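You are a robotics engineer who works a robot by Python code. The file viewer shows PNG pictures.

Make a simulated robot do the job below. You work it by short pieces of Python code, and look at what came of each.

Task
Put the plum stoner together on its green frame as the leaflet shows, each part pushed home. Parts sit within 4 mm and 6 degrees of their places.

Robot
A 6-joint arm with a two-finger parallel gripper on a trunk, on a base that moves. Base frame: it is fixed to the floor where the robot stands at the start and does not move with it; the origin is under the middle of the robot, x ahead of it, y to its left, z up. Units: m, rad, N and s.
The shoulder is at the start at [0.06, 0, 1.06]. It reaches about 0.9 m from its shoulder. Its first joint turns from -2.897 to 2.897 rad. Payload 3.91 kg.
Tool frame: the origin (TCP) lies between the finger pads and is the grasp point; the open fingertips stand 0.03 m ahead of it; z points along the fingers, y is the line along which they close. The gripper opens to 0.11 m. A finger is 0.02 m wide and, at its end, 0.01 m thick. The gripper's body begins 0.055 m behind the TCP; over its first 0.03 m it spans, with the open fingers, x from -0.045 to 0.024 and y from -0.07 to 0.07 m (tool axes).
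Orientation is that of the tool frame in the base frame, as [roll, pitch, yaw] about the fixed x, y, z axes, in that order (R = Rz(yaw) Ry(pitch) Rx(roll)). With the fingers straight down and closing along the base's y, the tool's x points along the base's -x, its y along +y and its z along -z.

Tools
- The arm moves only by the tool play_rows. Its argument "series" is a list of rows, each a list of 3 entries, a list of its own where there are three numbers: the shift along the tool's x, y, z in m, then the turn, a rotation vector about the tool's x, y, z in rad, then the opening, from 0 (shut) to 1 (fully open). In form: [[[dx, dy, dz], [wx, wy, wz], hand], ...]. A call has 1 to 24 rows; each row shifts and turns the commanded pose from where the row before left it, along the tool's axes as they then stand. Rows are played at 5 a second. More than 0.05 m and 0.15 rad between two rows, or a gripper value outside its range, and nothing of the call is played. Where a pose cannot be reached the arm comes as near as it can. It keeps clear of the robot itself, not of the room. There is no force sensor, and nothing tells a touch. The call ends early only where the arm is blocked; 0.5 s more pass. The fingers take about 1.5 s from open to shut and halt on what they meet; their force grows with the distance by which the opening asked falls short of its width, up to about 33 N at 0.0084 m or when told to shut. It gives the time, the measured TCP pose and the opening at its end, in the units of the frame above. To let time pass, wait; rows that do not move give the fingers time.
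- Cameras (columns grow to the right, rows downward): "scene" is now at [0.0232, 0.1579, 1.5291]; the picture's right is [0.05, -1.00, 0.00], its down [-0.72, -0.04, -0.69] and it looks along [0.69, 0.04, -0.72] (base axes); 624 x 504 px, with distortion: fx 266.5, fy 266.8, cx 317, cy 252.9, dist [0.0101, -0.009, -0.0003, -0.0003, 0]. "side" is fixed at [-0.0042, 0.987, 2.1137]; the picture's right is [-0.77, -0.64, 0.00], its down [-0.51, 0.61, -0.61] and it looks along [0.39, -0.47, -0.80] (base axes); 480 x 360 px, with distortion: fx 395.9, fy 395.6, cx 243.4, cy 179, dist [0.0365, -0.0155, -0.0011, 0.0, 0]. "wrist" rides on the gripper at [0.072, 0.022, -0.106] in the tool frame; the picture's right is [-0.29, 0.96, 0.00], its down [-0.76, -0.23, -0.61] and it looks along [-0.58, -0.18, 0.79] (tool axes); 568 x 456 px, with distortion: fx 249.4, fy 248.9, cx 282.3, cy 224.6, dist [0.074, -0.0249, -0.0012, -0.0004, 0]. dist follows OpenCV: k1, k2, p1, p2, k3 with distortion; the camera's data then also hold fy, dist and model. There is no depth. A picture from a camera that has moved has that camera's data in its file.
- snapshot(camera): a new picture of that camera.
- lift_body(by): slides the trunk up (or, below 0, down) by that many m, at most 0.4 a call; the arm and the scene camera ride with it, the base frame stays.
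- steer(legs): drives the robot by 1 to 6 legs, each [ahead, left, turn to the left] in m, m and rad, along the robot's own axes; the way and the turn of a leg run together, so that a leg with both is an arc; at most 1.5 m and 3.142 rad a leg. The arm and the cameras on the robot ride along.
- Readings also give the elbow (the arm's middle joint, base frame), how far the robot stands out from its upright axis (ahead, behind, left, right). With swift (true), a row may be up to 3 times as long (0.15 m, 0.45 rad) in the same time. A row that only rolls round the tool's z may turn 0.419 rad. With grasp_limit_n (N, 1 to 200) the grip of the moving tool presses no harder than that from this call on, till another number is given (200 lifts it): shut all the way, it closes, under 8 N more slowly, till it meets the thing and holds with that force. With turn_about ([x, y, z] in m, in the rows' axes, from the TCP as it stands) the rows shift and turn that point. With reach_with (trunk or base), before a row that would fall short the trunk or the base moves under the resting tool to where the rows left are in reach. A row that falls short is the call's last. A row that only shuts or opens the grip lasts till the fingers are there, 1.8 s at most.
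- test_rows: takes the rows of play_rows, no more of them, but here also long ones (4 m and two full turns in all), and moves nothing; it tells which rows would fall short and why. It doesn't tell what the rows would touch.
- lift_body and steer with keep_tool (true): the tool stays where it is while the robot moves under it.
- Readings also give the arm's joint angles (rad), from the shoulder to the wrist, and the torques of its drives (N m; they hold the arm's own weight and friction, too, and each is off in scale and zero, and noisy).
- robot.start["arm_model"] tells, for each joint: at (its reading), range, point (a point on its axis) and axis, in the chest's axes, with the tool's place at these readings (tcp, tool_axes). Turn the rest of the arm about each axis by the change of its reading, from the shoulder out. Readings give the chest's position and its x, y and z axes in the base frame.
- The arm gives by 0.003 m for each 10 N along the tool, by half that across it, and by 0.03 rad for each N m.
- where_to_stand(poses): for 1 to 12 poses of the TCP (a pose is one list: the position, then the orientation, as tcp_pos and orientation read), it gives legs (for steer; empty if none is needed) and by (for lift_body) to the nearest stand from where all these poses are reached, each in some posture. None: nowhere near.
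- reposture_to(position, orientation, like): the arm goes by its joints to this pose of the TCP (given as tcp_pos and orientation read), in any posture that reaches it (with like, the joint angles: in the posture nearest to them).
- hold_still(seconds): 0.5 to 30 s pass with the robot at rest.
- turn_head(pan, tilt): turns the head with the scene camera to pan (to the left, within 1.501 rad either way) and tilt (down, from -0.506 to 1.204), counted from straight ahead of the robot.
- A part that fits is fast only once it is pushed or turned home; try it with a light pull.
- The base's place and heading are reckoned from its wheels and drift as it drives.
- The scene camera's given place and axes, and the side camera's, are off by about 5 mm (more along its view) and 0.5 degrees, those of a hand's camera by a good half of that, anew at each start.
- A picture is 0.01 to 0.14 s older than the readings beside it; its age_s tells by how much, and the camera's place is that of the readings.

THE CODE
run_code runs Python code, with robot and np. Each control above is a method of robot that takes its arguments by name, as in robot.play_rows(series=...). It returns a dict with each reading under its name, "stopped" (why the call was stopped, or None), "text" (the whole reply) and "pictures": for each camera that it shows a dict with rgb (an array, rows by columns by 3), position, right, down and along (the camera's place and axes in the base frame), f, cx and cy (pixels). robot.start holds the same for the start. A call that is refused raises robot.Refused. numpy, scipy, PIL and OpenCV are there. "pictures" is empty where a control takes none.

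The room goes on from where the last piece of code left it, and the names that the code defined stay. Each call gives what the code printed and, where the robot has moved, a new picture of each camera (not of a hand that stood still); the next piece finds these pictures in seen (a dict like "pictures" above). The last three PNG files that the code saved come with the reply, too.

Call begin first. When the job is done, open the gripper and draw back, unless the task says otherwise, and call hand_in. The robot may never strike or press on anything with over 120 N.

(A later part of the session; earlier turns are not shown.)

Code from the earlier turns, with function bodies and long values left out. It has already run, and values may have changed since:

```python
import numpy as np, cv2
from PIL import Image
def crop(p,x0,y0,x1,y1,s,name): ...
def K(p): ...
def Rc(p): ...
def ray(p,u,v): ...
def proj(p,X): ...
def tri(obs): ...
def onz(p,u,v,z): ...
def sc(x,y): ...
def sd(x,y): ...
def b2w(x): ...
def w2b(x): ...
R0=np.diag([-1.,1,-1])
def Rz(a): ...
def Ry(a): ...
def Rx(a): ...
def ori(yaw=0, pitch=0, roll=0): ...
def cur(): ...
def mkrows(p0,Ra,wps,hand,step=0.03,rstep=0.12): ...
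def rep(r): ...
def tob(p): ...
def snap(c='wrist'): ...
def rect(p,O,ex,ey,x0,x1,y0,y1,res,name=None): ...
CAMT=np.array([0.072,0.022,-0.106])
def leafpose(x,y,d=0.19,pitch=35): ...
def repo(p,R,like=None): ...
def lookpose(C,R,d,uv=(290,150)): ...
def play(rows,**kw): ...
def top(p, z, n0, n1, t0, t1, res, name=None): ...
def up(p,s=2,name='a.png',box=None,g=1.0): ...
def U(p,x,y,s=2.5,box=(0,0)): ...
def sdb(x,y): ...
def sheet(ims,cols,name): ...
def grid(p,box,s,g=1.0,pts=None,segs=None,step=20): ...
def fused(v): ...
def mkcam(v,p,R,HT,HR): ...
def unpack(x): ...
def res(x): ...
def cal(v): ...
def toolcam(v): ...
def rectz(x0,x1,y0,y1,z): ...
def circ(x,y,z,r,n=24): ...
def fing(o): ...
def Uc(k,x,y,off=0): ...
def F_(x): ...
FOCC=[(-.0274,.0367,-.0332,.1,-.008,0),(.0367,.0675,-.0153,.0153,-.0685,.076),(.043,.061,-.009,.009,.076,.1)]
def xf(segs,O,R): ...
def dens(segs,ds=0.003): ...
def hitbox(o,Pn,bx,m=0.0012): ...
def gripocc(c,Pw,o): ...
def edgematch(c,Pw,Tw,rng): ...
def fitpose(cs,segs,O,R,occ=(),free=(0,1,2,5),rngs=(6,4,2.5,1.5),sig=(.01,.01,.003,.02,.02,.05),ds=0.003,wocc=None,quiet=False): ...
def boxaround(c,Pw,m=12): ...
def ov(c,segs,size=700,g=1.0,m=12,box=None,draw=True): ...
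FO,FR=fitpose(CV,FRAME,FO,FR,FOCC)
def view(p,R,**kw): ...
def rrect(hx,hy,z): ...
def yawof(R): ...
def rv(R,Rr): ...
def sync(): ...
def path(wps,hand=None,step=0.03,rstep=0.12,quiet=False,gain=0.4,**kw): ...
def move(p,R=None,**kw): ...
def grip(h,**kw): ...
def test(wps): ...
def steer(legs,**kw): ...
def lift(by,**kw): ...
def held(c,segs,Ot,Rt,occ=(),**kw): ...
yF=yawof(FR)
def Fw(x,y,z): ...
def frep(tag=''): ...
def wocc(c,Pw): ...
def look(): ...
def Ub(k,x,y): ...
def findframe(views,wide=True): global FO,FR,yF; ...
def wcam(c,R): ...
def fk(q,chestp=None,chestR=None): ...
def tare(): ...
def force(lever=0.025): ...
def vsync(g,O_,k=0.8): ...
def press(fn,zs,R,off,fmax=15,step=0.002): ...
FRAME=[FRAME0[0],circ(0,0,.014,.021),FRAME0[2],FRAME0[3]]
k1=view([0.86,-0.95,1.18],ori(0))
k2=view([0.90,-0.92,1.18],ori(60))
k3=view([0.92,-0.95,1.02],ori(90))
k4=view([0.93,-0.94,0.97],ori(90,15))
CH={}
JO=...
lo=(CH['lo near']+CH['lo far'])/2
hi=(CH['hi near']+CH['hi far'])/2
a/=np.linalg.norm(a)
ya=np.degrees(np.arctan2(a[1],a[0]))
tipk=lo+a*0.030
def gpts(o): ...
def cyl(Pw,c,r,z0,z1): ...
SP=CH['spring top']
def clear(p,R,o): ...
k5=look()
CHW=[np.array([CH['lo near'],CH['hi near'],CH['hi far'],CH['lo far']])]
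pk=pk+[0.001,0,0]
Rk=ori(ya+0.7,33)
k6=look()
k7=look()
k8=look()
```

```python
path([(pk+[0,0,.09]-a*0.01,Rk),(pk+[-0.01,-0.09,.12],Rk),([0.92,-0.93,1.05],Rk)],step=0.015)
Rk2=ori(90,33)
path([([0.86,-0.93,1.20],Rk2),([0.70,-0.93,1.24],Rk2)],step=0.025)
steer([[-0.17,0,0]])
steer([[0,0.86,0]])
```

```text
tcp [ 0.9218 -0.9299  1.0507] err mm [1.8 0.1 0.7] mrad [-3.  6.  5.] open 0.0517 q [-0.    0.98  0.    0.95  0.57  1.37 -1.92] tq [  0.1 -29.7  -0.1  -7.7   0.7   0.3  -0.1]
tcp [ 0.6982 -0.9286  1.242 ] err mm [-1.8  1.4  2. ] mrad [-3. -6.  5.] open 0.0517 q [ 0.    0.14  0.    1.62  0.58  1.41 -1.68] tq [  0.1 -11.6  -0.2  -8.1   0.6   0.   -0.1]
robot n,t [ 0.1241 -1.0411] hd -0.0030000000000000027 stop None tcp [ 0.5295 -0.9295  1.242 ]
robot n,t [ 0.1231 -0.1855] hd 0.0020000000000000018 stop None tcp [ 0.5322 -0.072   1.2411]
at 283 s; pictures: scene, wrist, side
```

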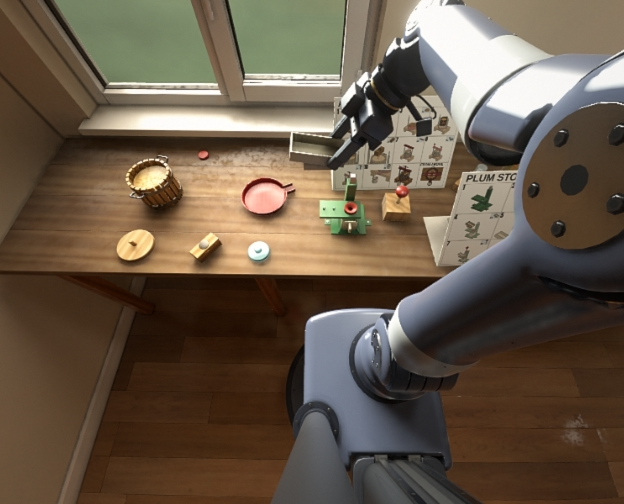

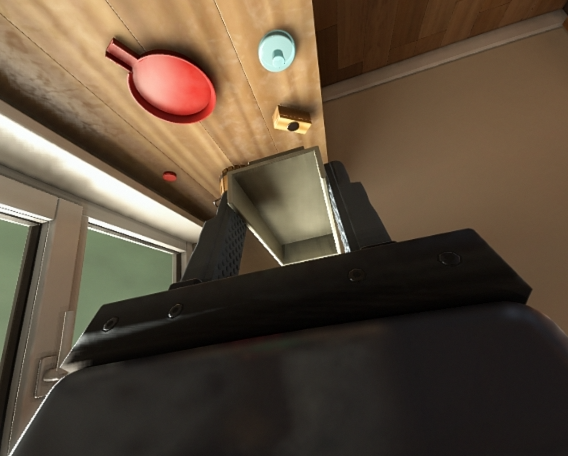

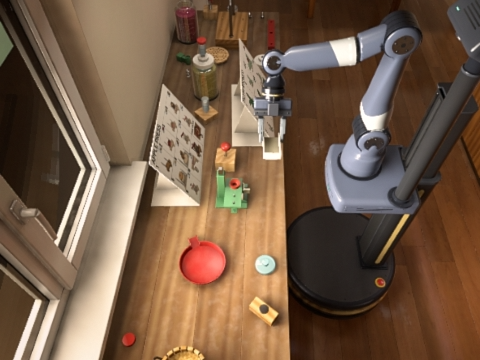

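```python
lift(-0.08)
ps=np.array([0.54,-0.08,0.8462])
test([(ps+[0,0,.1],Rk2),(ps,Rk2)])
move(ps+[0,0,0.10],Rk2)
s1=snap('scene')
move(ps+[0,0,0.012],Rk2,step=0.012); tare()
for dz in (0.004,0.002,0,-0.002,-0.004):
    move(ps+[0,0,dz],Rk2,step=0.003,gain=0,quiet=True); F=force(); print(dz,cur()[0],F)
    if F[2]>3: break
up(s1,5,'a.png',(260,170,420,300),1.2)
```

```text
chest [ 0.1269 -0.1849  1.0625] stop None tcp [ 0.532  -0.0733  1.1633]
every row is in reach
tcp [ 0.541  -0.0778  0.9438] err mm [ 1.   2.2 -2.4] mrad [ 1. -1.  1.] open 0.0517 q [ 0.02  0.53  0.    1.91  0.78  0.88 -2.15] tq [  0.  -17.1   0.   -5.    0.3   0.3  -0.1]
tcp [ 0.5376 -0.0809  0.8565] err mm [-2.4 -0.9 -1.7] mrad [-2. -2.  2.] open 0.0517 q [ 0.02  0.77  0.    1.92  0.97  0.72 -2.43] tq [  0.1 -21.4  -0.2  -2.7   0.3   0.4  -0. ]
0.004 [ 0.5399 -0.0791  0.8487] [-0.1363 -0.1178 -0.4602]
0.002 [ 0.54   -0.0795  0.8492] [ 0.2844 -1.178   1.9284]
0 [ 0.5393 -0.0795  0.8454] [0.1784 0.1056 1.6455]
-0.002 [ 0.5394 -0.0796  0.8452] [-0.518  -1.2522  9.5148]
at 291 s; pictures: scene, wrist, side, a.png
```

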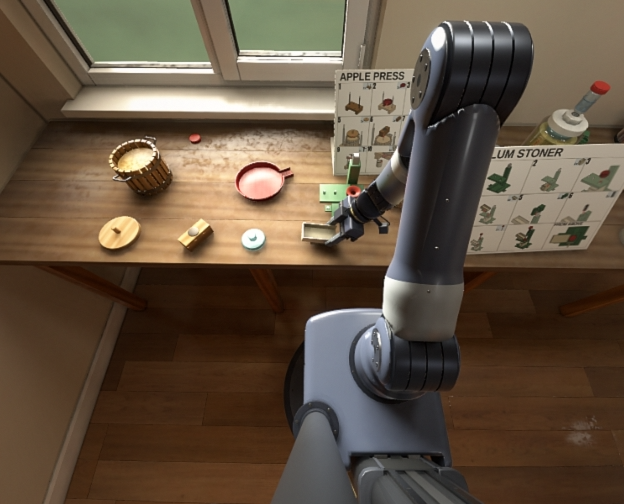

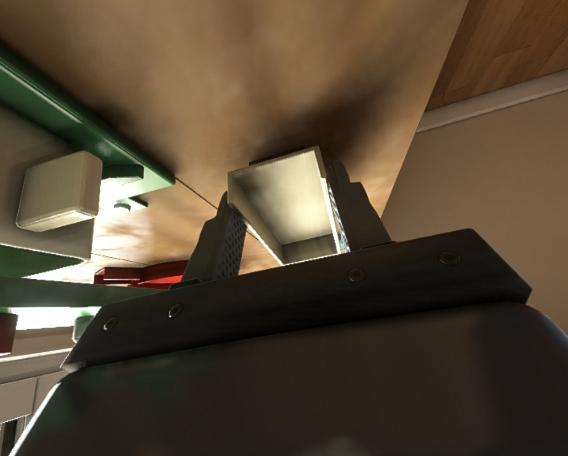

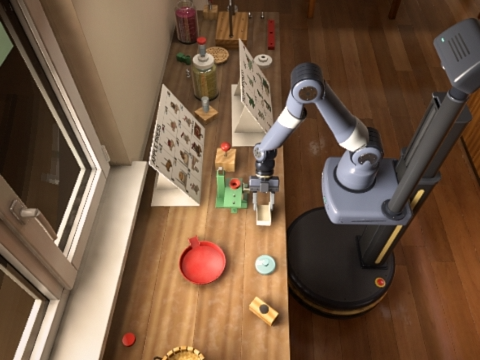

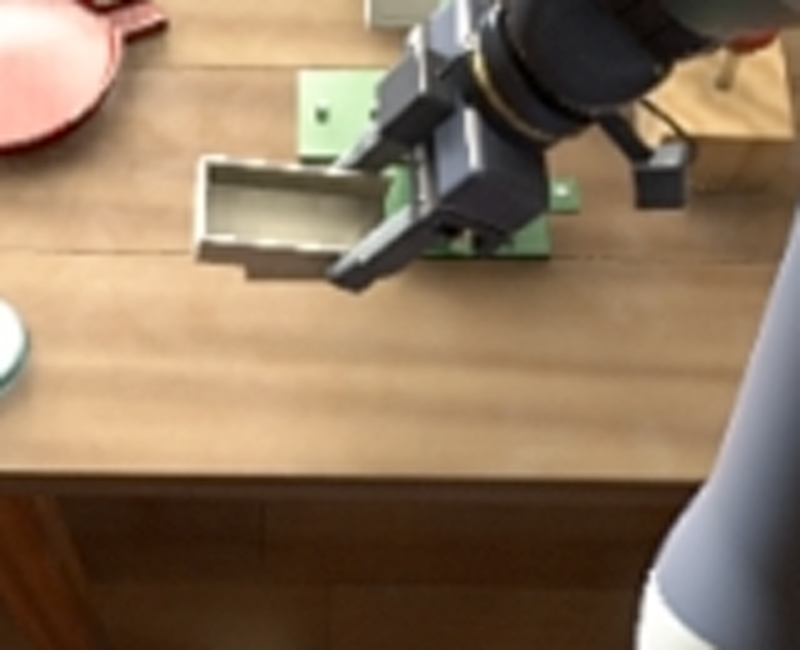

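```python
move(ps+[0,0,-0.0003],Rk2,step=0.003,gain=0,quiet=True)
grip(0.68)
move(ps+[0,-0.01,0.06],Rk2,step=0.012)
move([0.54,-0.06,0.97],ori(90),hand=1.0)
m1=look()
m2=view([0.53,-0.05,0.95],ori(0))
m3=view([0.49,-0.05,0.90],ori(0,10))
m4=view([0.54,-0.05,0.97],ori(-90))
f1=view([0.645,-0.125,1.05],ori(-70)); f2=view([0.645,-0.125,1.05],ori(0)); f3=view([0.655,-0.125,1.05],ori(70))
findframe([f1,f2,f3])
ms=(m1,m2,m3,m4)
bb=np.array([0.54,-0.043,0.827])+np.array([[a_,b,c] for a_ in(-.03,.03) for b in(-.058,.058) for c in (-.028,.03)])
BB=[boxaround(c,bb,0) for c in ms]; print(BB)
sheet([grid(c,bx,4) for c,bx in zip(ms,BB)],2,'a.png'); print(max(b[2]-b[0] for b in BB)*4,max(b[3]-b[1] for b in BB)*4)
sheet([ov(c,xf(FRAME,FO,FR),400) for c in (f1,f2,f3)],3,'b.png')
```

```text
opening 0.0747
tcp [ 0.5396 -0.0896  0.9058] err mm [-0.4  0.4 -0.4] mrad [ 0.  0. -3.] open 0.0747 q [ 0.05  0.63  0.    1.92  0.84  0.82 -2.28] tq [  0.3 -17.9   0.1  -4.2   0.3   0.4  -0. ]
tcp [ 0.5407 -0.0604  0.9702] err mm [ 0.7 -0.4  0.2] mrad [-5. -2.  4.] open 0.1096 q [-0.34  0.44  0.    1.79 -0.    0.92 -1.23] tq [  0.6 -16.2  -0.3  -6.    0.1  -0.   -0.1]
tcp [ 0.5302 -0.0496  0.9507] err mm [0.2 0.4 0.7] mrad [9. 6. 3.] open 0.1096 q [-0.36  0.47  0.    1.83  0.01  0.85  0.36] tq [  0.5 -17.4  -0.1  -5.6   0.1  -0.1  -0.1]
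tcp [ 0.4887 -0.0497  0.8983] err mm [-1.3  0.3 -1.7] mrad [-4. -2. -2.] open 0.1096 q [-0.47  0.48  0.    2.09 -0.2   0.43  0.65] tq [ -0.3 -15.9  -0.2  -4.1   0.   -0.3  -0.1]
tcp [ 0.5412 -0.0499  0.9694] err mm [ 1.2  0.1 -0.6] mrad [-2.  6. -4.] open 0.1096 q [-0.36  0.45  0.    1.78  0.    0.92  1.94] tq [  0.5 -17.9   0.   -6.    0.    0.1  -0.1]
tcp [ 0.6444 -0.1252  1.0505] err mm [-0.6 -0.2  0.5] mrad [ 6.  5. -6.] open 0.1096 q [-0.12  0.52  0.    1.38  0.01  1.25  1.35] tq [ -0.3 -21.5  -0.1  -7.2   0.   -0.1  -0. ]
tcp [ 0.6456 -0.1251  1.0508] err mm [ 0.6 -0.1  0.8] mrad [ 1.  1. 11.] open 0.1096 q [-0.13  0.52  0.    1.38  0.    1.24  0.12] tq [  0.5 -21.   -0.2  -7.3  -0.   -0.   -0.1]
tcp [ 0.6554 -0.1245  1.0512] err mm [0.4 0.5 1.2] mrad [-3.  2. -2.] open 0.1096 q [-0.13  0.54  0.    1.35 -0.    1.25 -1.09] tq [ -0.2 -21.7   0.2  -7.3   0.    0.   -0. ]
fit [ 0.6708 -0.1397  0.8768] rot [ 0.    0.   -2.35] n 440 med 0.55
fit [ 0.6704 -0.1402  0.8847] rot [ 0.    0.   -1.11] n 160 med 0.29
fit [ 0.6753 -0.139   0.8737] rot [ 0.    0.   -1.38] n 160 med 0.29
fit [ 0.6699 -0.1392  0.8756] rot [ 0.    0.   -0.66] n 154 med 0.22
[(233, 67, 332, 216), (213, 84, 367, 205), (221, 125, 385, 255), (216, 34, 326, 197)]
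656 652
at 313 s; pictures: scene, wrist, side, a.png, b.png
```

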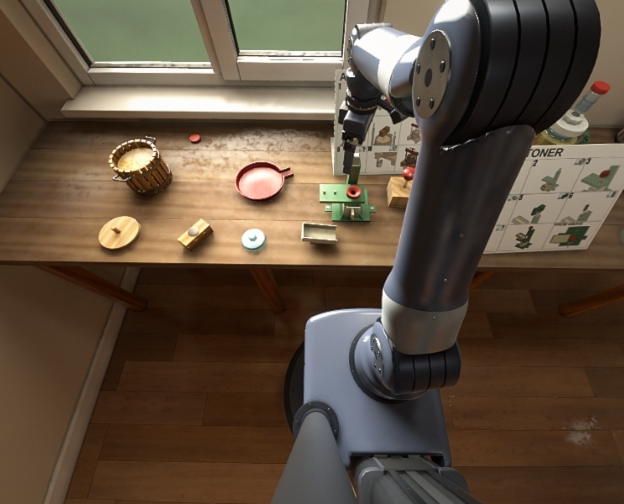

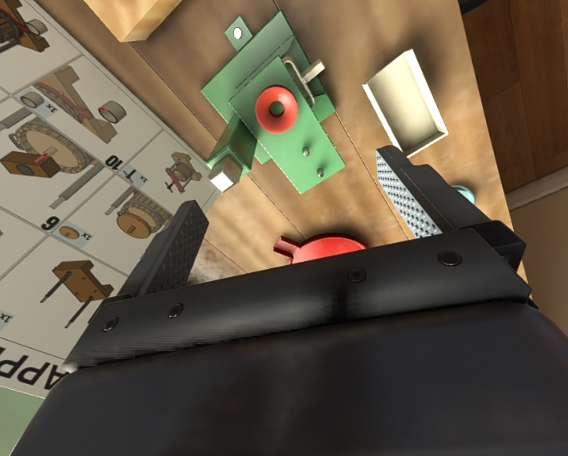

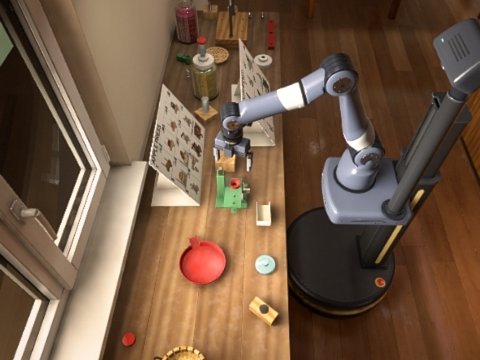

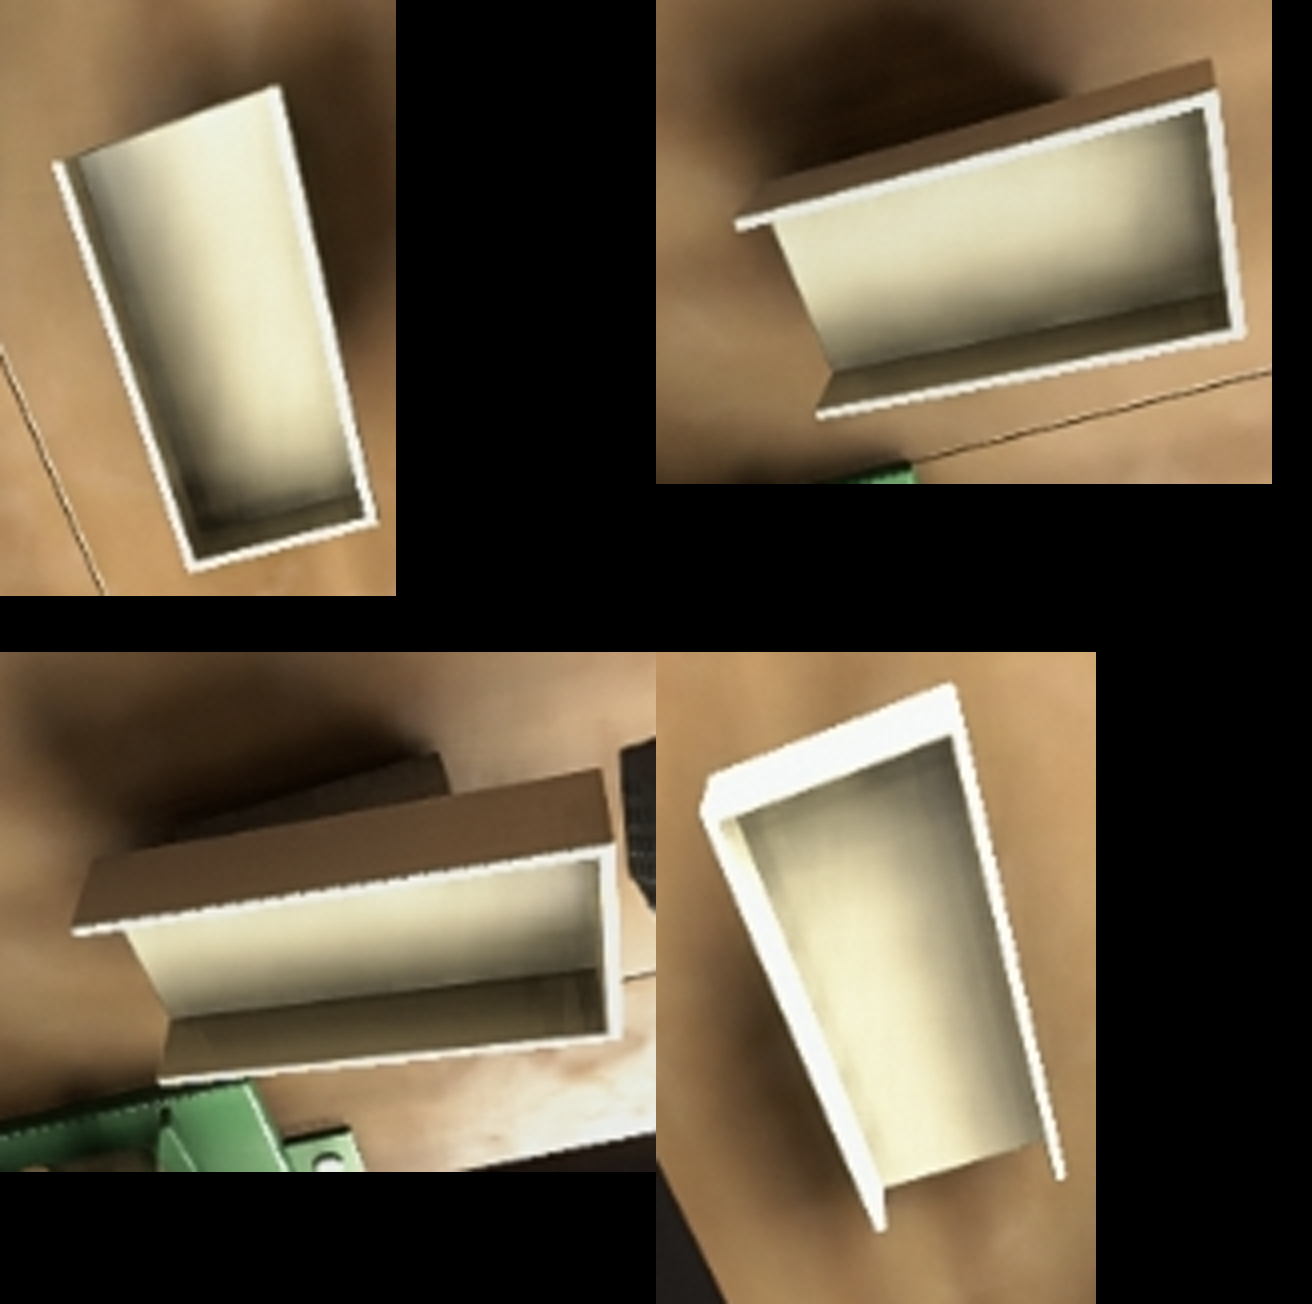

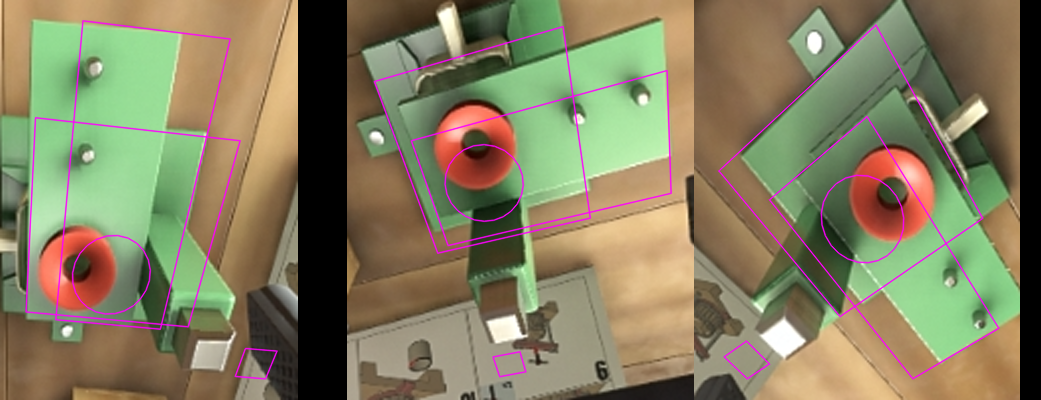

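```python
def cupinit(c,zz=0.886):
    im=c['rgb'].astype(float); m=((im[...,0]>1.7*im[...,1])&(im[...,0]>1.7*im[...,2])&(im[...,0]>60)&(im[...,1]<1.45*im[...,2]+8)).astype(np.uint8)
    m=cv2.morphologyEx(m,cv2.MORPH_CLOSE,np.ones((7,7),np.uint8))
    n,lab,st,ce=cv2.connectedComponentsWithStats(m); L=[onz(c,*ce[i],zz) for i in range(1,n) if st[i,4]>150]
    return min(L,key=lambda x:np.linalg.norm(x[:2]-FO[:2]))
def refind(views,yaws=(-4,-2,0,2)):
    global FO,FR,yF
    x=np.mean([cupinit(c) for c in views],0); print('cup blob',x)
    FO=np.array([x[0],x[1],0.876]); FR=Rz(-1.8); findframe(views)
refind([f1,f2,f3])
sheet([ov(c,xf(FRAME,FO,FR),400) for c in (f1,f2,f3)],3,'b.png')
def Um(k,x,y): return U(ms[k],x-656*(k%2),y-652*(k//2),4,BB[k])
CH={}
for n,o in [('hi near',[Um(0,380,524),Um(1,1219,90),Um(2,616,843),Um(3,700,815)]),('hi far',[Um(0,189,575),Um(1,1247,337),Um(2,623,1038),Um(3,962,722)]),
 ('lo near',[Um(0,285,96),Um(1,735,219),Um(2,72,929),Um(3,876,1233)]),('lo far',[Um(0,51,162),Um(1,817,420),Um(2,159,1086),Um(3,1067,1177)]),
 ('hi near bot',[Um(1,1212,58),Um(2,599,768),Um(3,709,775)]),('lo near bot',[Um(1,767,178),Um(2,93,859)])]:
    CH[n],e=tri(o); print(n,CH[n],e)
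print('foot hi',onz(*Um(2,437,752),0.80),'foot lo?',onz(*Um(2,175,826),0.80))
Image.fromarray(grid(m3,(230,130,360,200),10,2.2)).save('a.png')
```

```text
cup blob [ 0.6525 -0.1392  0.886 ]
fit [ 0.6523 -0.139   0.876 ] rot [ 0.    0.   -0.74] n 819 med 0.25
fit [ 0.6524 -0.1394  0.8757] rot [ 0.   0.  -0.7] n 252 med 0.24
fit [ 0.6524 -0.1385  0.8752] rot [ 0.    0.   -0.76] n 288 med 0.25
fit [ 0.6523 -0.1391  0.8766] rot [ 0.    0.   -0.69] n 287 med 0.24
hi near [0.5143 0.0093 0.854 ] [[-0.8, 0.5], [-1.1, -0.7], [0.2, 0.2], [-0.7, -0.3]]
hi far [0.5654 0.0094 0.8541] [[-0.3, -0.3], [-1.0, -0.2], [0.1, 0.9], [-1.0, -1.7]]
lo near [ 0.5144 -0.0902  0.8375] [[-1.0, -0.5], [-0.2, -0.4], [0.5, 0.4], [-0.9, -0.1]]
lo far [ 0.5666 -0.0915  0.8352] [[-0.5, 0.2], [-0.1, -0.3], [0.4, -0.2], [-0.1, 0.5]]
hi near bot [0.5147 0.0131 0.8319] [[-0.6, 0.0], [0.9, -0.2], [0.3, 0.2]]
lo near bot [ 0.5133 -0.0859  0.817 ] [[-1.0, 0.1], [1.1, -0.2]]
foot hi [ 0.5225 -0.0126  0.8   ] foot lo? [ 0.522  -0.0718  0.8   ]
at 313 s; pictures: b.png, a.png
```

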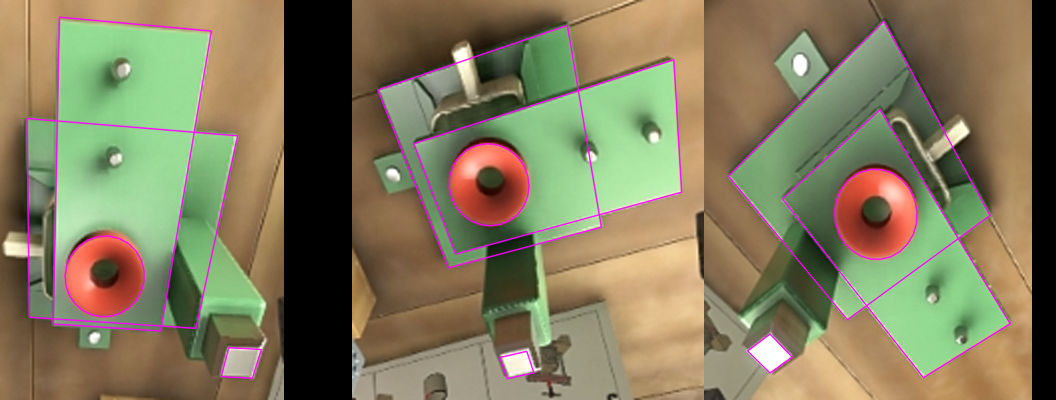

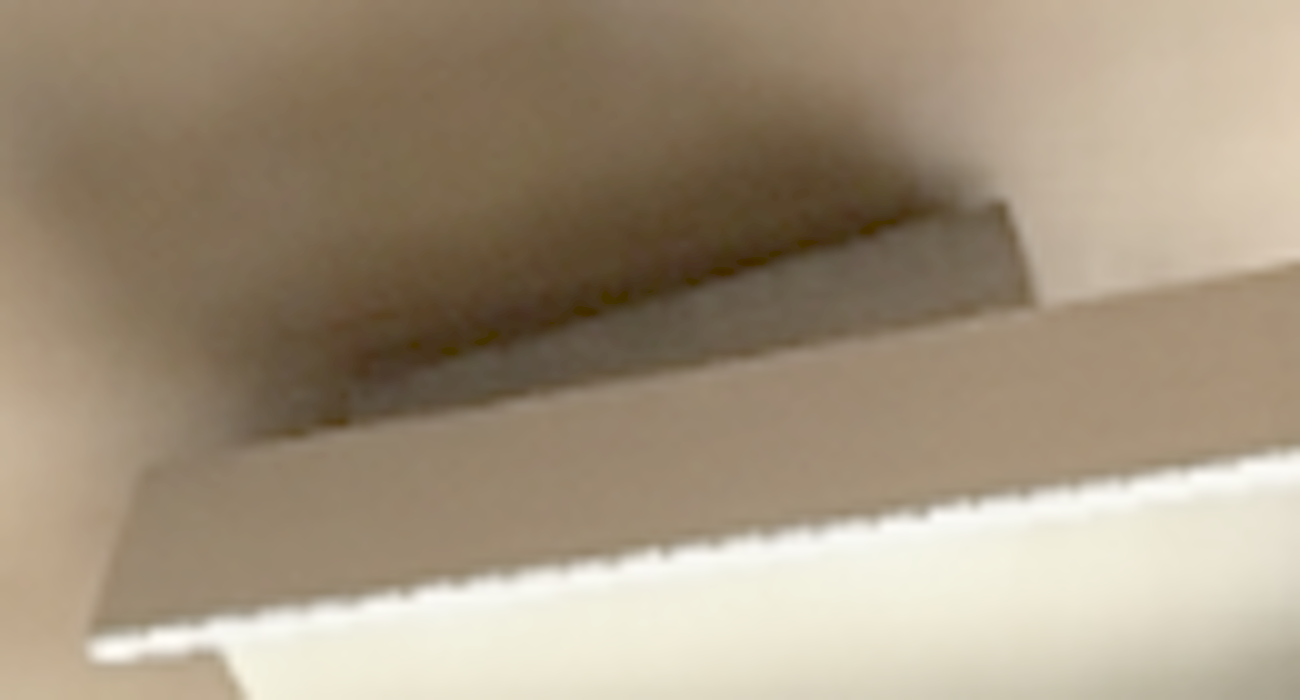

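```python
fa=onz(m3,330.3-.45,150.1-.45,0.80); fb=onz(m3,265-.45,167.8-.45,0.80); print(fa,fb,(fa+fb)/2)
def chute(w=.026):
    return [np.array([[-w,-.0485,.0364],[-w,.0517,.0541],[w,.0517,.0541],[w,-.0485,.0364]]),np.array([[-w,-.0446,.0145],[-w,.0556,.0322],[w,.0556,.0322],[w,-.0446,.0145],[-w,-.0446,.0145]])]
CHU=chute(); CFOOT=[rectz(-.018,.018,-.03,.03,0)]
def chocc(c,Pw): return np.zeros(len(Pw),bool)
KO,KR=fitpose(list(ms)+[f3],CHU[:1],[0.5402,-0.0424,0.80],np.eye(3),free=(0,1,2,5),rngs=(2,1.2,1.0))
for c in ms: fitpose([c],CHU[:1],KO,KR,free=(0,1,5),rngs=(2,1.2,1.0))
sheet([ov(c,xf(CHU+CFOOT,KO,KR),600,1.4) for c in ms],2,'a.png')
```

```text
[ 0.5225 -0.0126  0.8   ] [ 0.5213 -0.0713  0.8   ] [ 0.5219 -0.042   0.8   ]
fit [ 0.5404 -0.042   0.7995] rot [0.   0.   0.15] n 375 med 0.24
fit [ 0.5399 -0.0423  0.7995] rot [0.   0.   0.24] n 86 med 0.04
fit [ 0.5408 -0.0417  0.7995] rot [0.  0.  0.2] n 86 med 0.24
fit [ 0.5404 -0.0421  0.7995] rot [0.   0.   0.35] n 83 med 0.23
fit [ 0.5405 -0.0409  0.7995] rot [0.   0.   0.18] n 71 med 0.02
at 313 s; pictures: a.png
```

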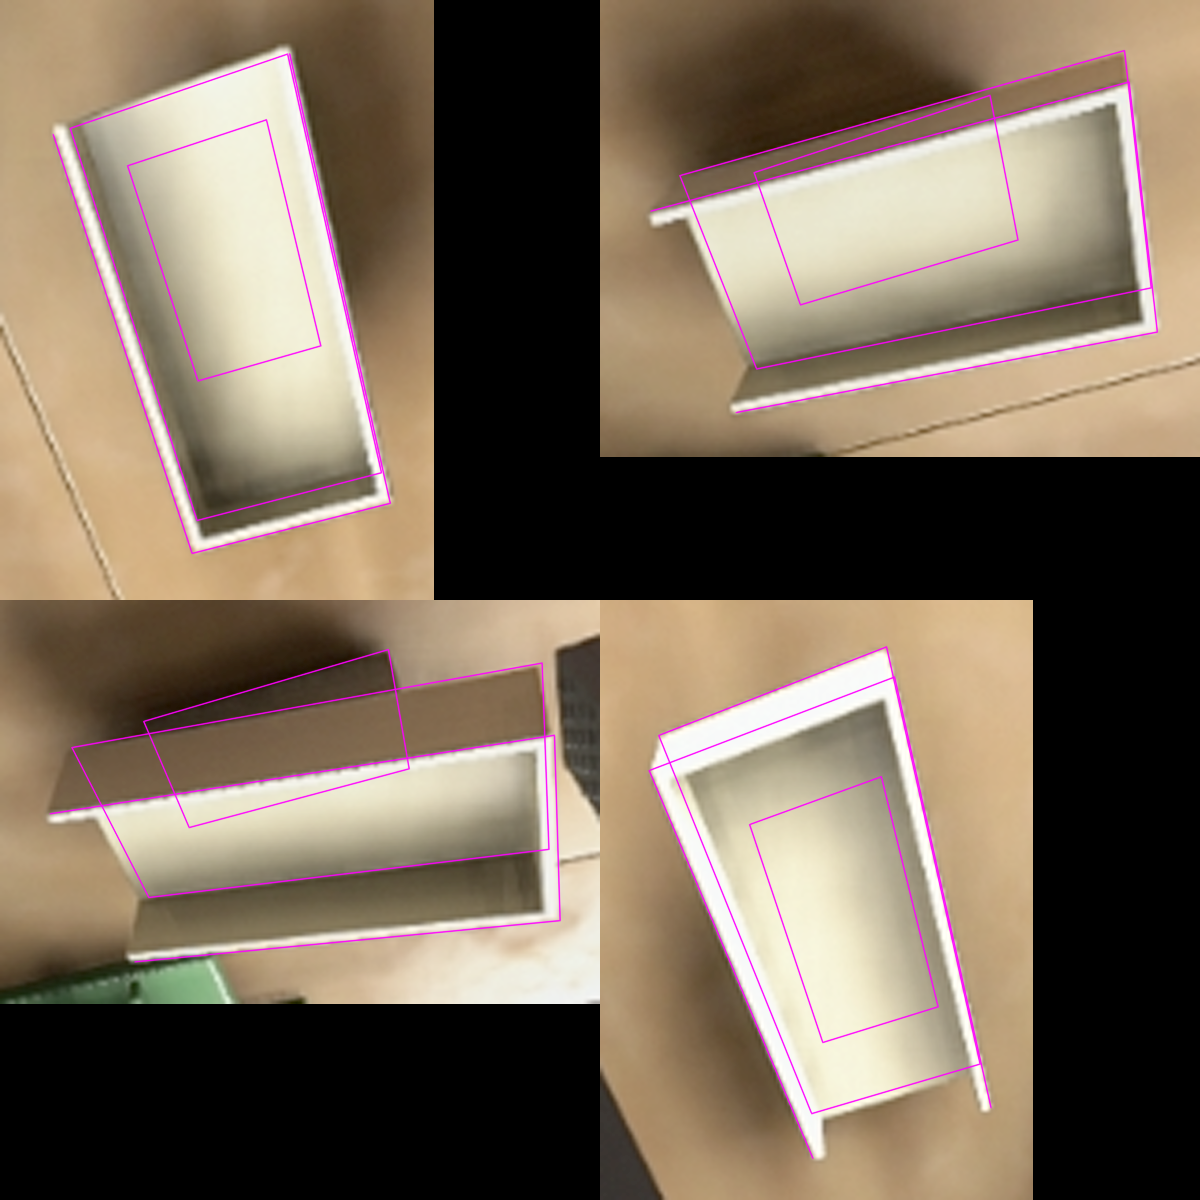

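```python
Rk=ori(90+yawof(KR)); pk=KO+[0,0,0.048]
path([([0.56,-0.06,1.0],Rk),(pk+[0,0,0.06],Rk)],hand=0.68)
move(pk+[0,0,0.02],Rk,step=0.012)
move(pk,Rk,step=0.008)
k6=look(); O6,R6=fitpose([k6],CHU[:1],KO,KR,free=(0,1,5),rngs=(2,1.2,1.0))
grip(0,grasp_limit_n=200)
k7=look()
move(pk+[0,0,0.04],Rk,step=0.01)
k8=look()
offk=O6-k6['tcp']; print(offk)
for k in (k6,k7,k8): O_,R_=fitpose([wcam(k,Rk)],CHU[:1],offk,KR,free=(0,1,5),rngs=(3,1.5,1.0))
sheet([ov(wcam(k,Rk),xf(CHU,offk,KR),550,1.2) for k in (k6,k7,k8)],3,'a.png')
```

```text
tcp [ 0.5407 -0.0429  0.9066] err mm [ 0.3 -1.  -0.9] mrad [-5. -6.  5.] open 0.0747 q [-0.38  0.59  0.    1.82 -0.01  0.73 -1.19] tq [  0.6 -19.3  -0.4  -4.8   0.1  -0.   -0.1]
tcp [ 0.5413 -0.0426  0.8674] err mm [ 0.9 -0.7 -0.1] mrad [ 4. -7. -2.] open 0.0747 q [-0.38  0.69  0.    1.83  0.    0.62 -1.19] tq [  0.6 -21.   -0.2  -4.    0.1  -0.   -0.1]
tcp [ 0.5418 -0.0419  0.8484] err mm [1.4 0.1 0.9] mrad [ 4.  4. -3.] open 0.0747 q [-0.38  0.74  0.    1.82  0.01  0.58 -1.2 ] tq [  0.2 -21.5   0.   -3.5   0.1  -0.1  -0.1]
fit [ 0.5406 -0.0369  0.7995] rot [0.   0.   0.22] n 52 med 0.01
opening 0.0516
tcp [ 0.5397 -0.0412  0.887 ] err mm [-0.7  0.8 -0.5] mrad [-0.  3. -4.] open 0.0516 q [-0.38  0.64  0.    1.82  0.    0.68 -1.19] tq [  0.1 -19.6  -0.1  -4.9   0.    0.   -0.1]
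[-0.0005  0.0046 -0.0491]
fit [-0.0005  0.0046 -0.0491] rot [0.   0.   0.45] n 51 med 0.01
fit [-0.001   0.0082 -0.0491] rot [0.   0.   2.52] n 28 med 0.27
fit [ 0.0006  0.0088 -0.0491] rot [0.   0.   0.19] n 26 med 0.05
at 322 s; pictures: scene, wrist, side, a.png
```

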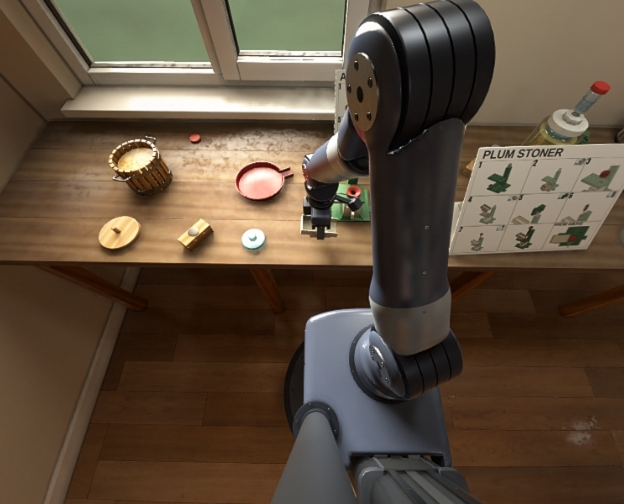

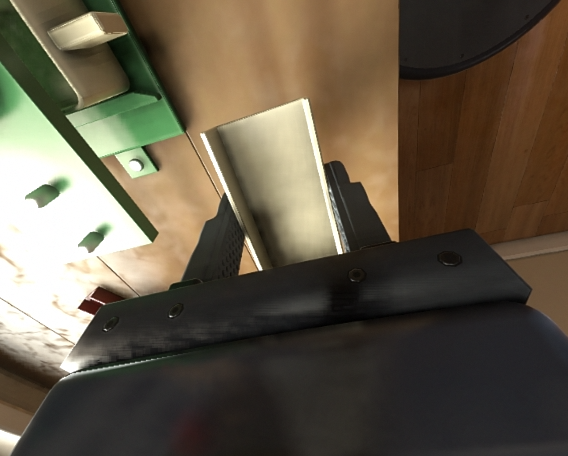

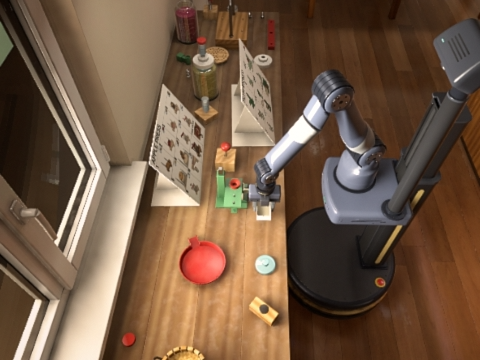

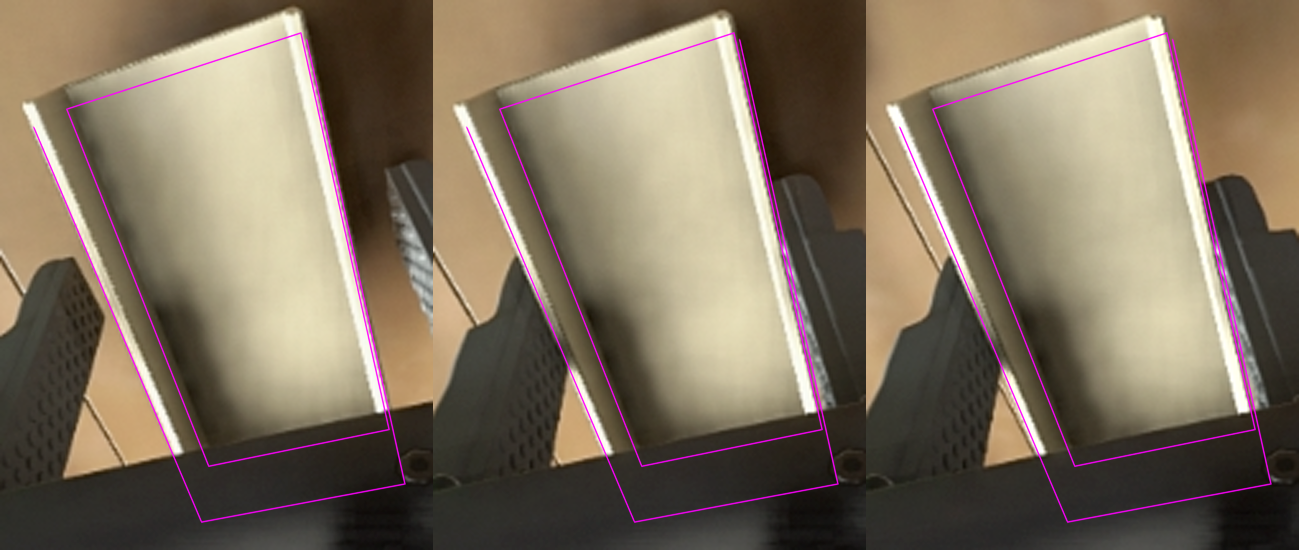

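```python
bx=boxaround(wcam(k8,Rk),np.vstack(xf(CHU,offk,KR)),12); s_=550/max(bx[2]-bx[0],bx[3]-bx[1])
for k,off,A1,A2 in ((k6,0,(22,105),(300,11)),(k8,866,(886,107),(1164,15))):
    c=wcam(k,Rk)
    print([onz(*U(c,x-off,y,s_,bx),-0.0485+0.0364) for x,y in (A1,A2)])
offk=np.array([0,0.0003,-0.0485])
sheet([ov(wcam(k,Rk),xf(CHU,offk,KR),700,1.2,box=(190,85,330,170)) for k in (k6,k8)],2,'a.png')
```

```text
[array([ 0.0255, -0.048 , -0.0121]), array([-0.0263, -0.0485, -0.0121])]
[array([ 0.026 , -0.0478, -0.0121]), array([-0.0258, -0.048 , -0.0121])]
at 322 s; pictures: a.png
```

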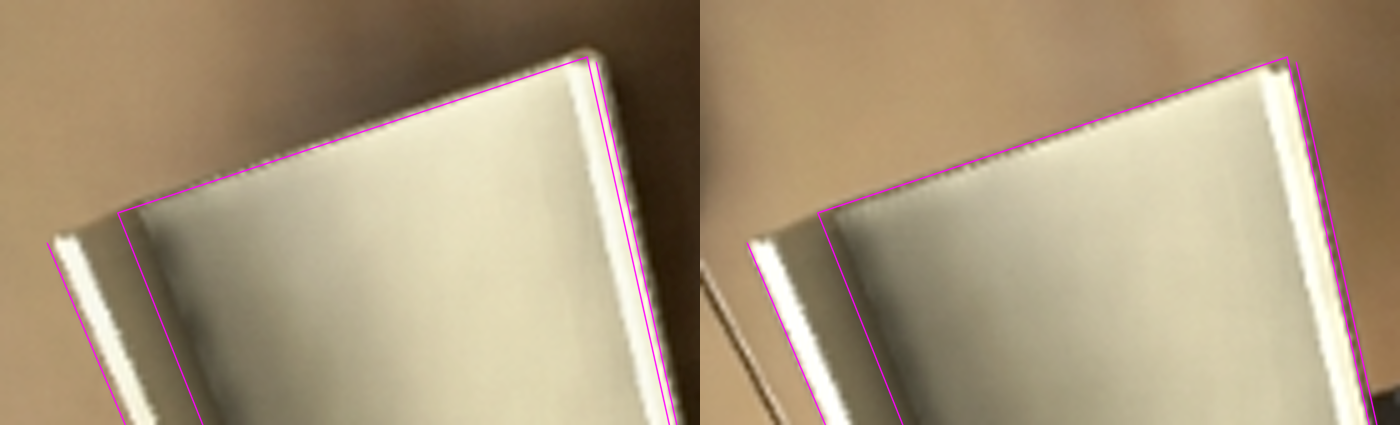

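```python
Rk=ori(90+yF); fk_=lambda z:Fw(0.0001,0.0698,z)
path([([0.54,-0.06,0.97],Rk),(fk_(0.045)-offk,Rk)],step=0.02)
g2=look()
def cocc(c,Pw):
    O=c['tcp']+offk; return hitbox((c['position']-O)@FR,(Pw-O)@FR,(-.028,.028,-.05,.057,.012,.04),0)
O2,R2=fitpose([g2],FRAME,FO,FR,FOCC,rngs=(3,2,1.5),free=(0,1,5),wocc=cocc)
vsync(g2,O2)
move(fk_(0.02)-offk,Rk,step=0.008,gain=0.1)
g3=look(); O3,R3=fitpose([g3],FRAME,FO,FR,FOCC,rngs=(3,2,1.5),free=(0,1,5),wocc=cocc)
for g,O_,R_ in ((g2,O2,R2),(g3,O3,R3)): print('chute rel',R_.T@(g['tcp']+offk-O_), 'yaw rel',yawof(R_.T@g['R']@R0)-90)
sheet([ov(g,xf(FRAME,O_,R_)+xf(CHU[:1],g['tcp']+offk,FR),750,box=(130,0,430,270)) for g,O_,R_ in ((g2,O2,R2),(g3,O3,R3))],2,'a.png')
```

```text
tcp [ 0.6529 -0.0686  0.9694] err mm [-0.4  0.9 -0.1] mrad [-2. -2.  2.] open 0.0516 q [-0.24  0.67  0.    1.42  0.    1.06 -1.32] tq [  0.4 -24.1  -0.2  -7.   -0.   -0.1  -0.1]
fit [ 0.6513 -0.1387  0.876 ] rot [ 0.    0.   -0.23] n 113 med 0.25
tcp [ 0.6519 -0.0687  0.9435] err mm [-1.4  0.7 -1. ] mrad [-2. -2.  2.] open 0.0516 q [-0.24  0.71  0.    1.44  0.    0.99 -1.32] tq [ -0.1 -24.1  -0.2  -6.5   0.   -0.1  -0. ]
fit [ 0.6516 -0.1383  0.876 ] rot [ 0.    0.   -0.12] n 102 med 0.24
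chute rel [0.0011 0.0698 0.0454] yaw rel -0.3796428415600417
chute rel [0.0003 0.0694 0.0194] yaw rel -0.4481894730416798
at 327 s; pictures: scene, wrist, side, a.png
```

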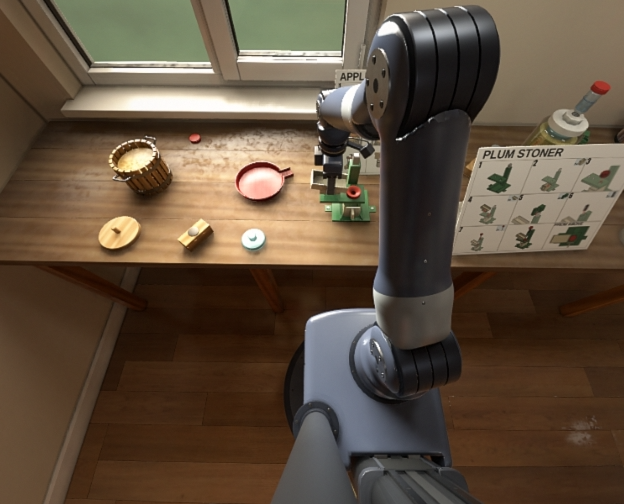

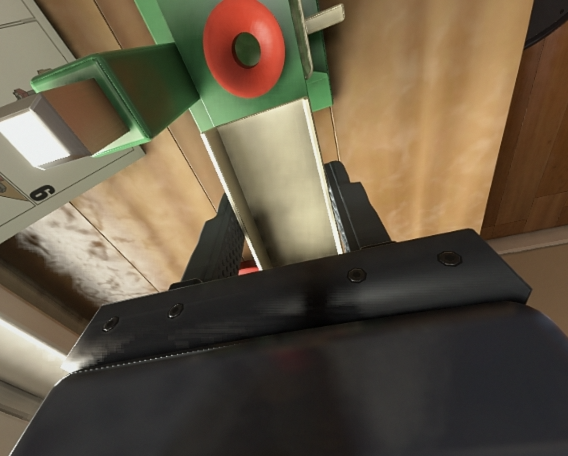

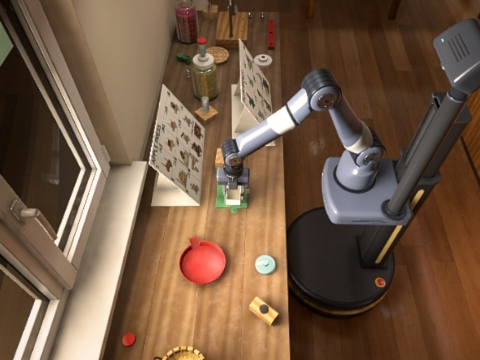

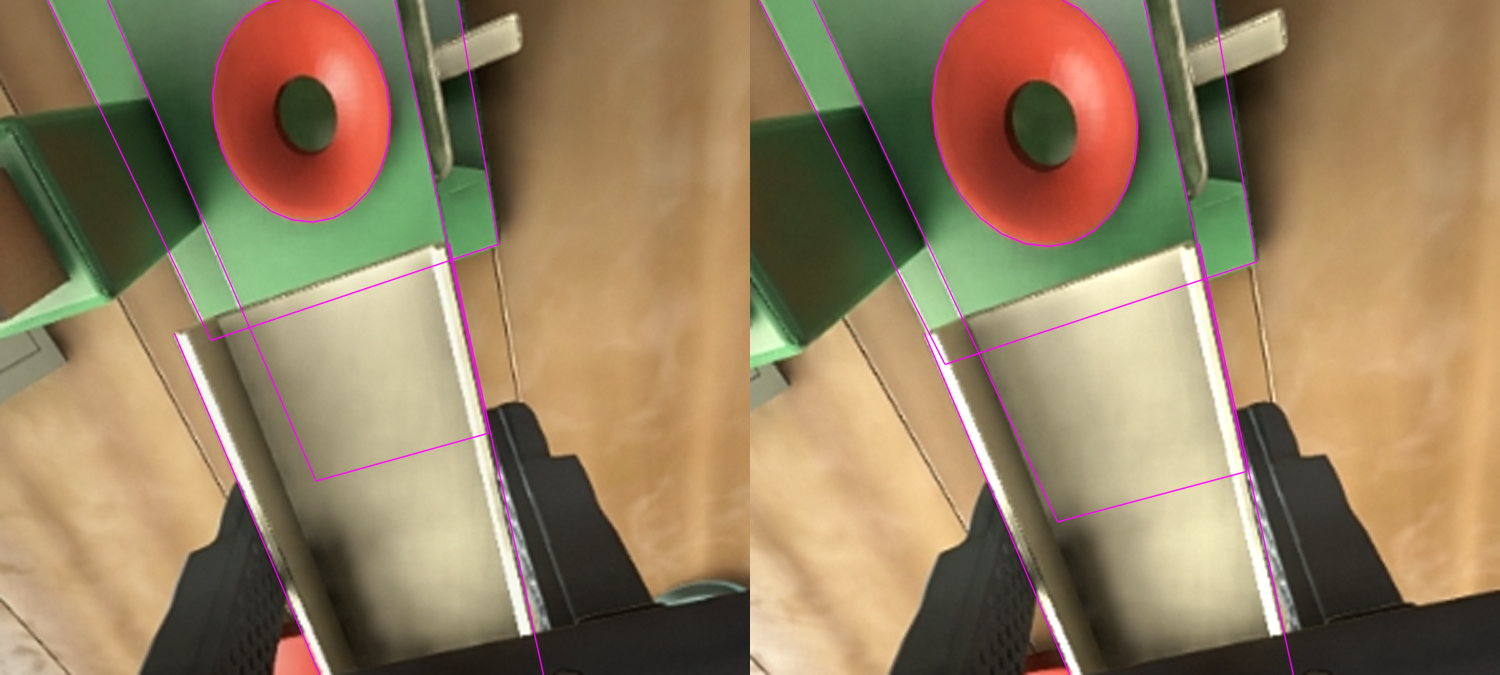

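```python
vsync(g3,O3,0.6); Rk=ori(90+yF+0.2)
move(fk_(0.015)-offk,Rk,step=0.004,gain=0); tare()
press(fk_,[.012,.010,.008,.006,.004,.002,0,-.002,-.004],Rk,offk,fmax=11)
```

```text
tcp [ 0.653  -0.0684  0.9393] err mm [-0.3  1.1 -0.2] mrad [-2. -4. -2.] open 0.0516 q [-0.24  0.72  0.    1.44  0.    0.98 -1.32] tq [  0.6 -24.4  -0.5  -6.3   0.1  -0.1  -0.1]
cmd 12.0 at [ 0.1 70.6 10.9] F [ 0.4  0.  -0.3] open 0.0516
cmd 10.0 at [-0.  70.7 10.7] F [ 0.3 -1.2  2.9] open 0.0516
cmd 8.0 at [-0.2 70.8  7.4] F [ 0.2 -1.9  1.7] open 0.0516
cmd 6.0 at [-0.7 70.   6.5] F [-0.5 -1.9 -0.1] open 0.0516
cmd 4.0 at [-0.7 70.5  4.4] F [ 0.3 -2.   1.5] open 0.0516
cmd 2.0 at [-1.8 70.5  2.2] F [ 0.1 -2.   1.3] open 0.0516
cmd 0.0 at [-0.9 70.4  0.7] F [ 0.6 -1.4  0. ] open 0.0516
cmd -2.0 at [-1.  70.1  0.3] F [-2.6 -2.   7.9] open 0.0516
cmd -4.0 at [-1.  70.1  0.3] F [-2.  -2.6 12.2] open 0.0516
at 334 s; pictures: scene, wrist, side
```

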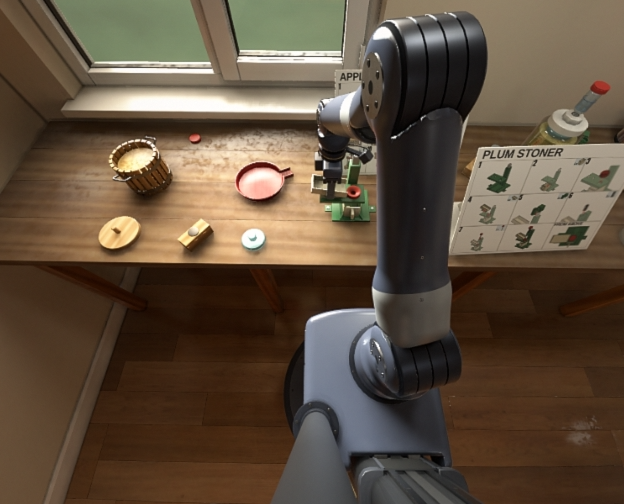

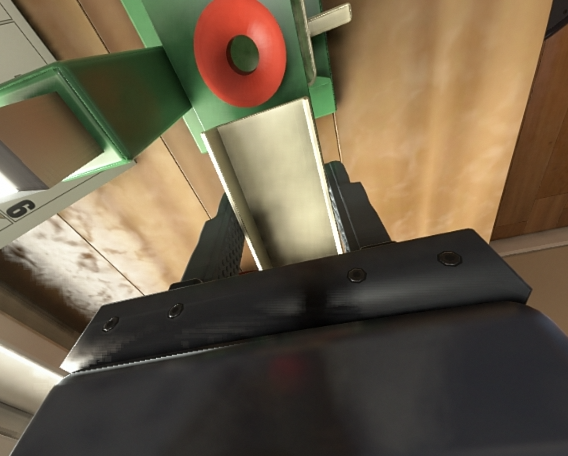

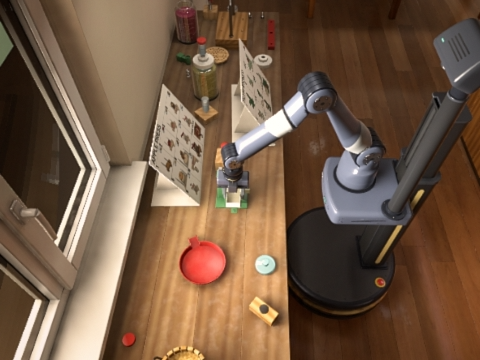

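```python
press(fk_,[-.0055,-.007],Rk,offk,fmax=22)
press(fk_,[0,.0015,.003,.004],Rk,offk,fmax=6.5)
```

```text
cmd -5.5 at [-1.  70.1  0.3] F [-2.8 -2.3 17.4] open 0.0516
cmd -7.0 at [-1.  70.1  0.3] F [-1.  -2.7 20.9] open 0.0516
cmd 0.0 at [-1.  70.1  0.3] F [-0.2 -1.9 -2.4] open 0.0516
cmd 1.5 at [-1.  70.1  0.3] F [-0.2 -4.4 -5.4] open 0.0516
at 336 s; pictures: scene, wrist, side
```

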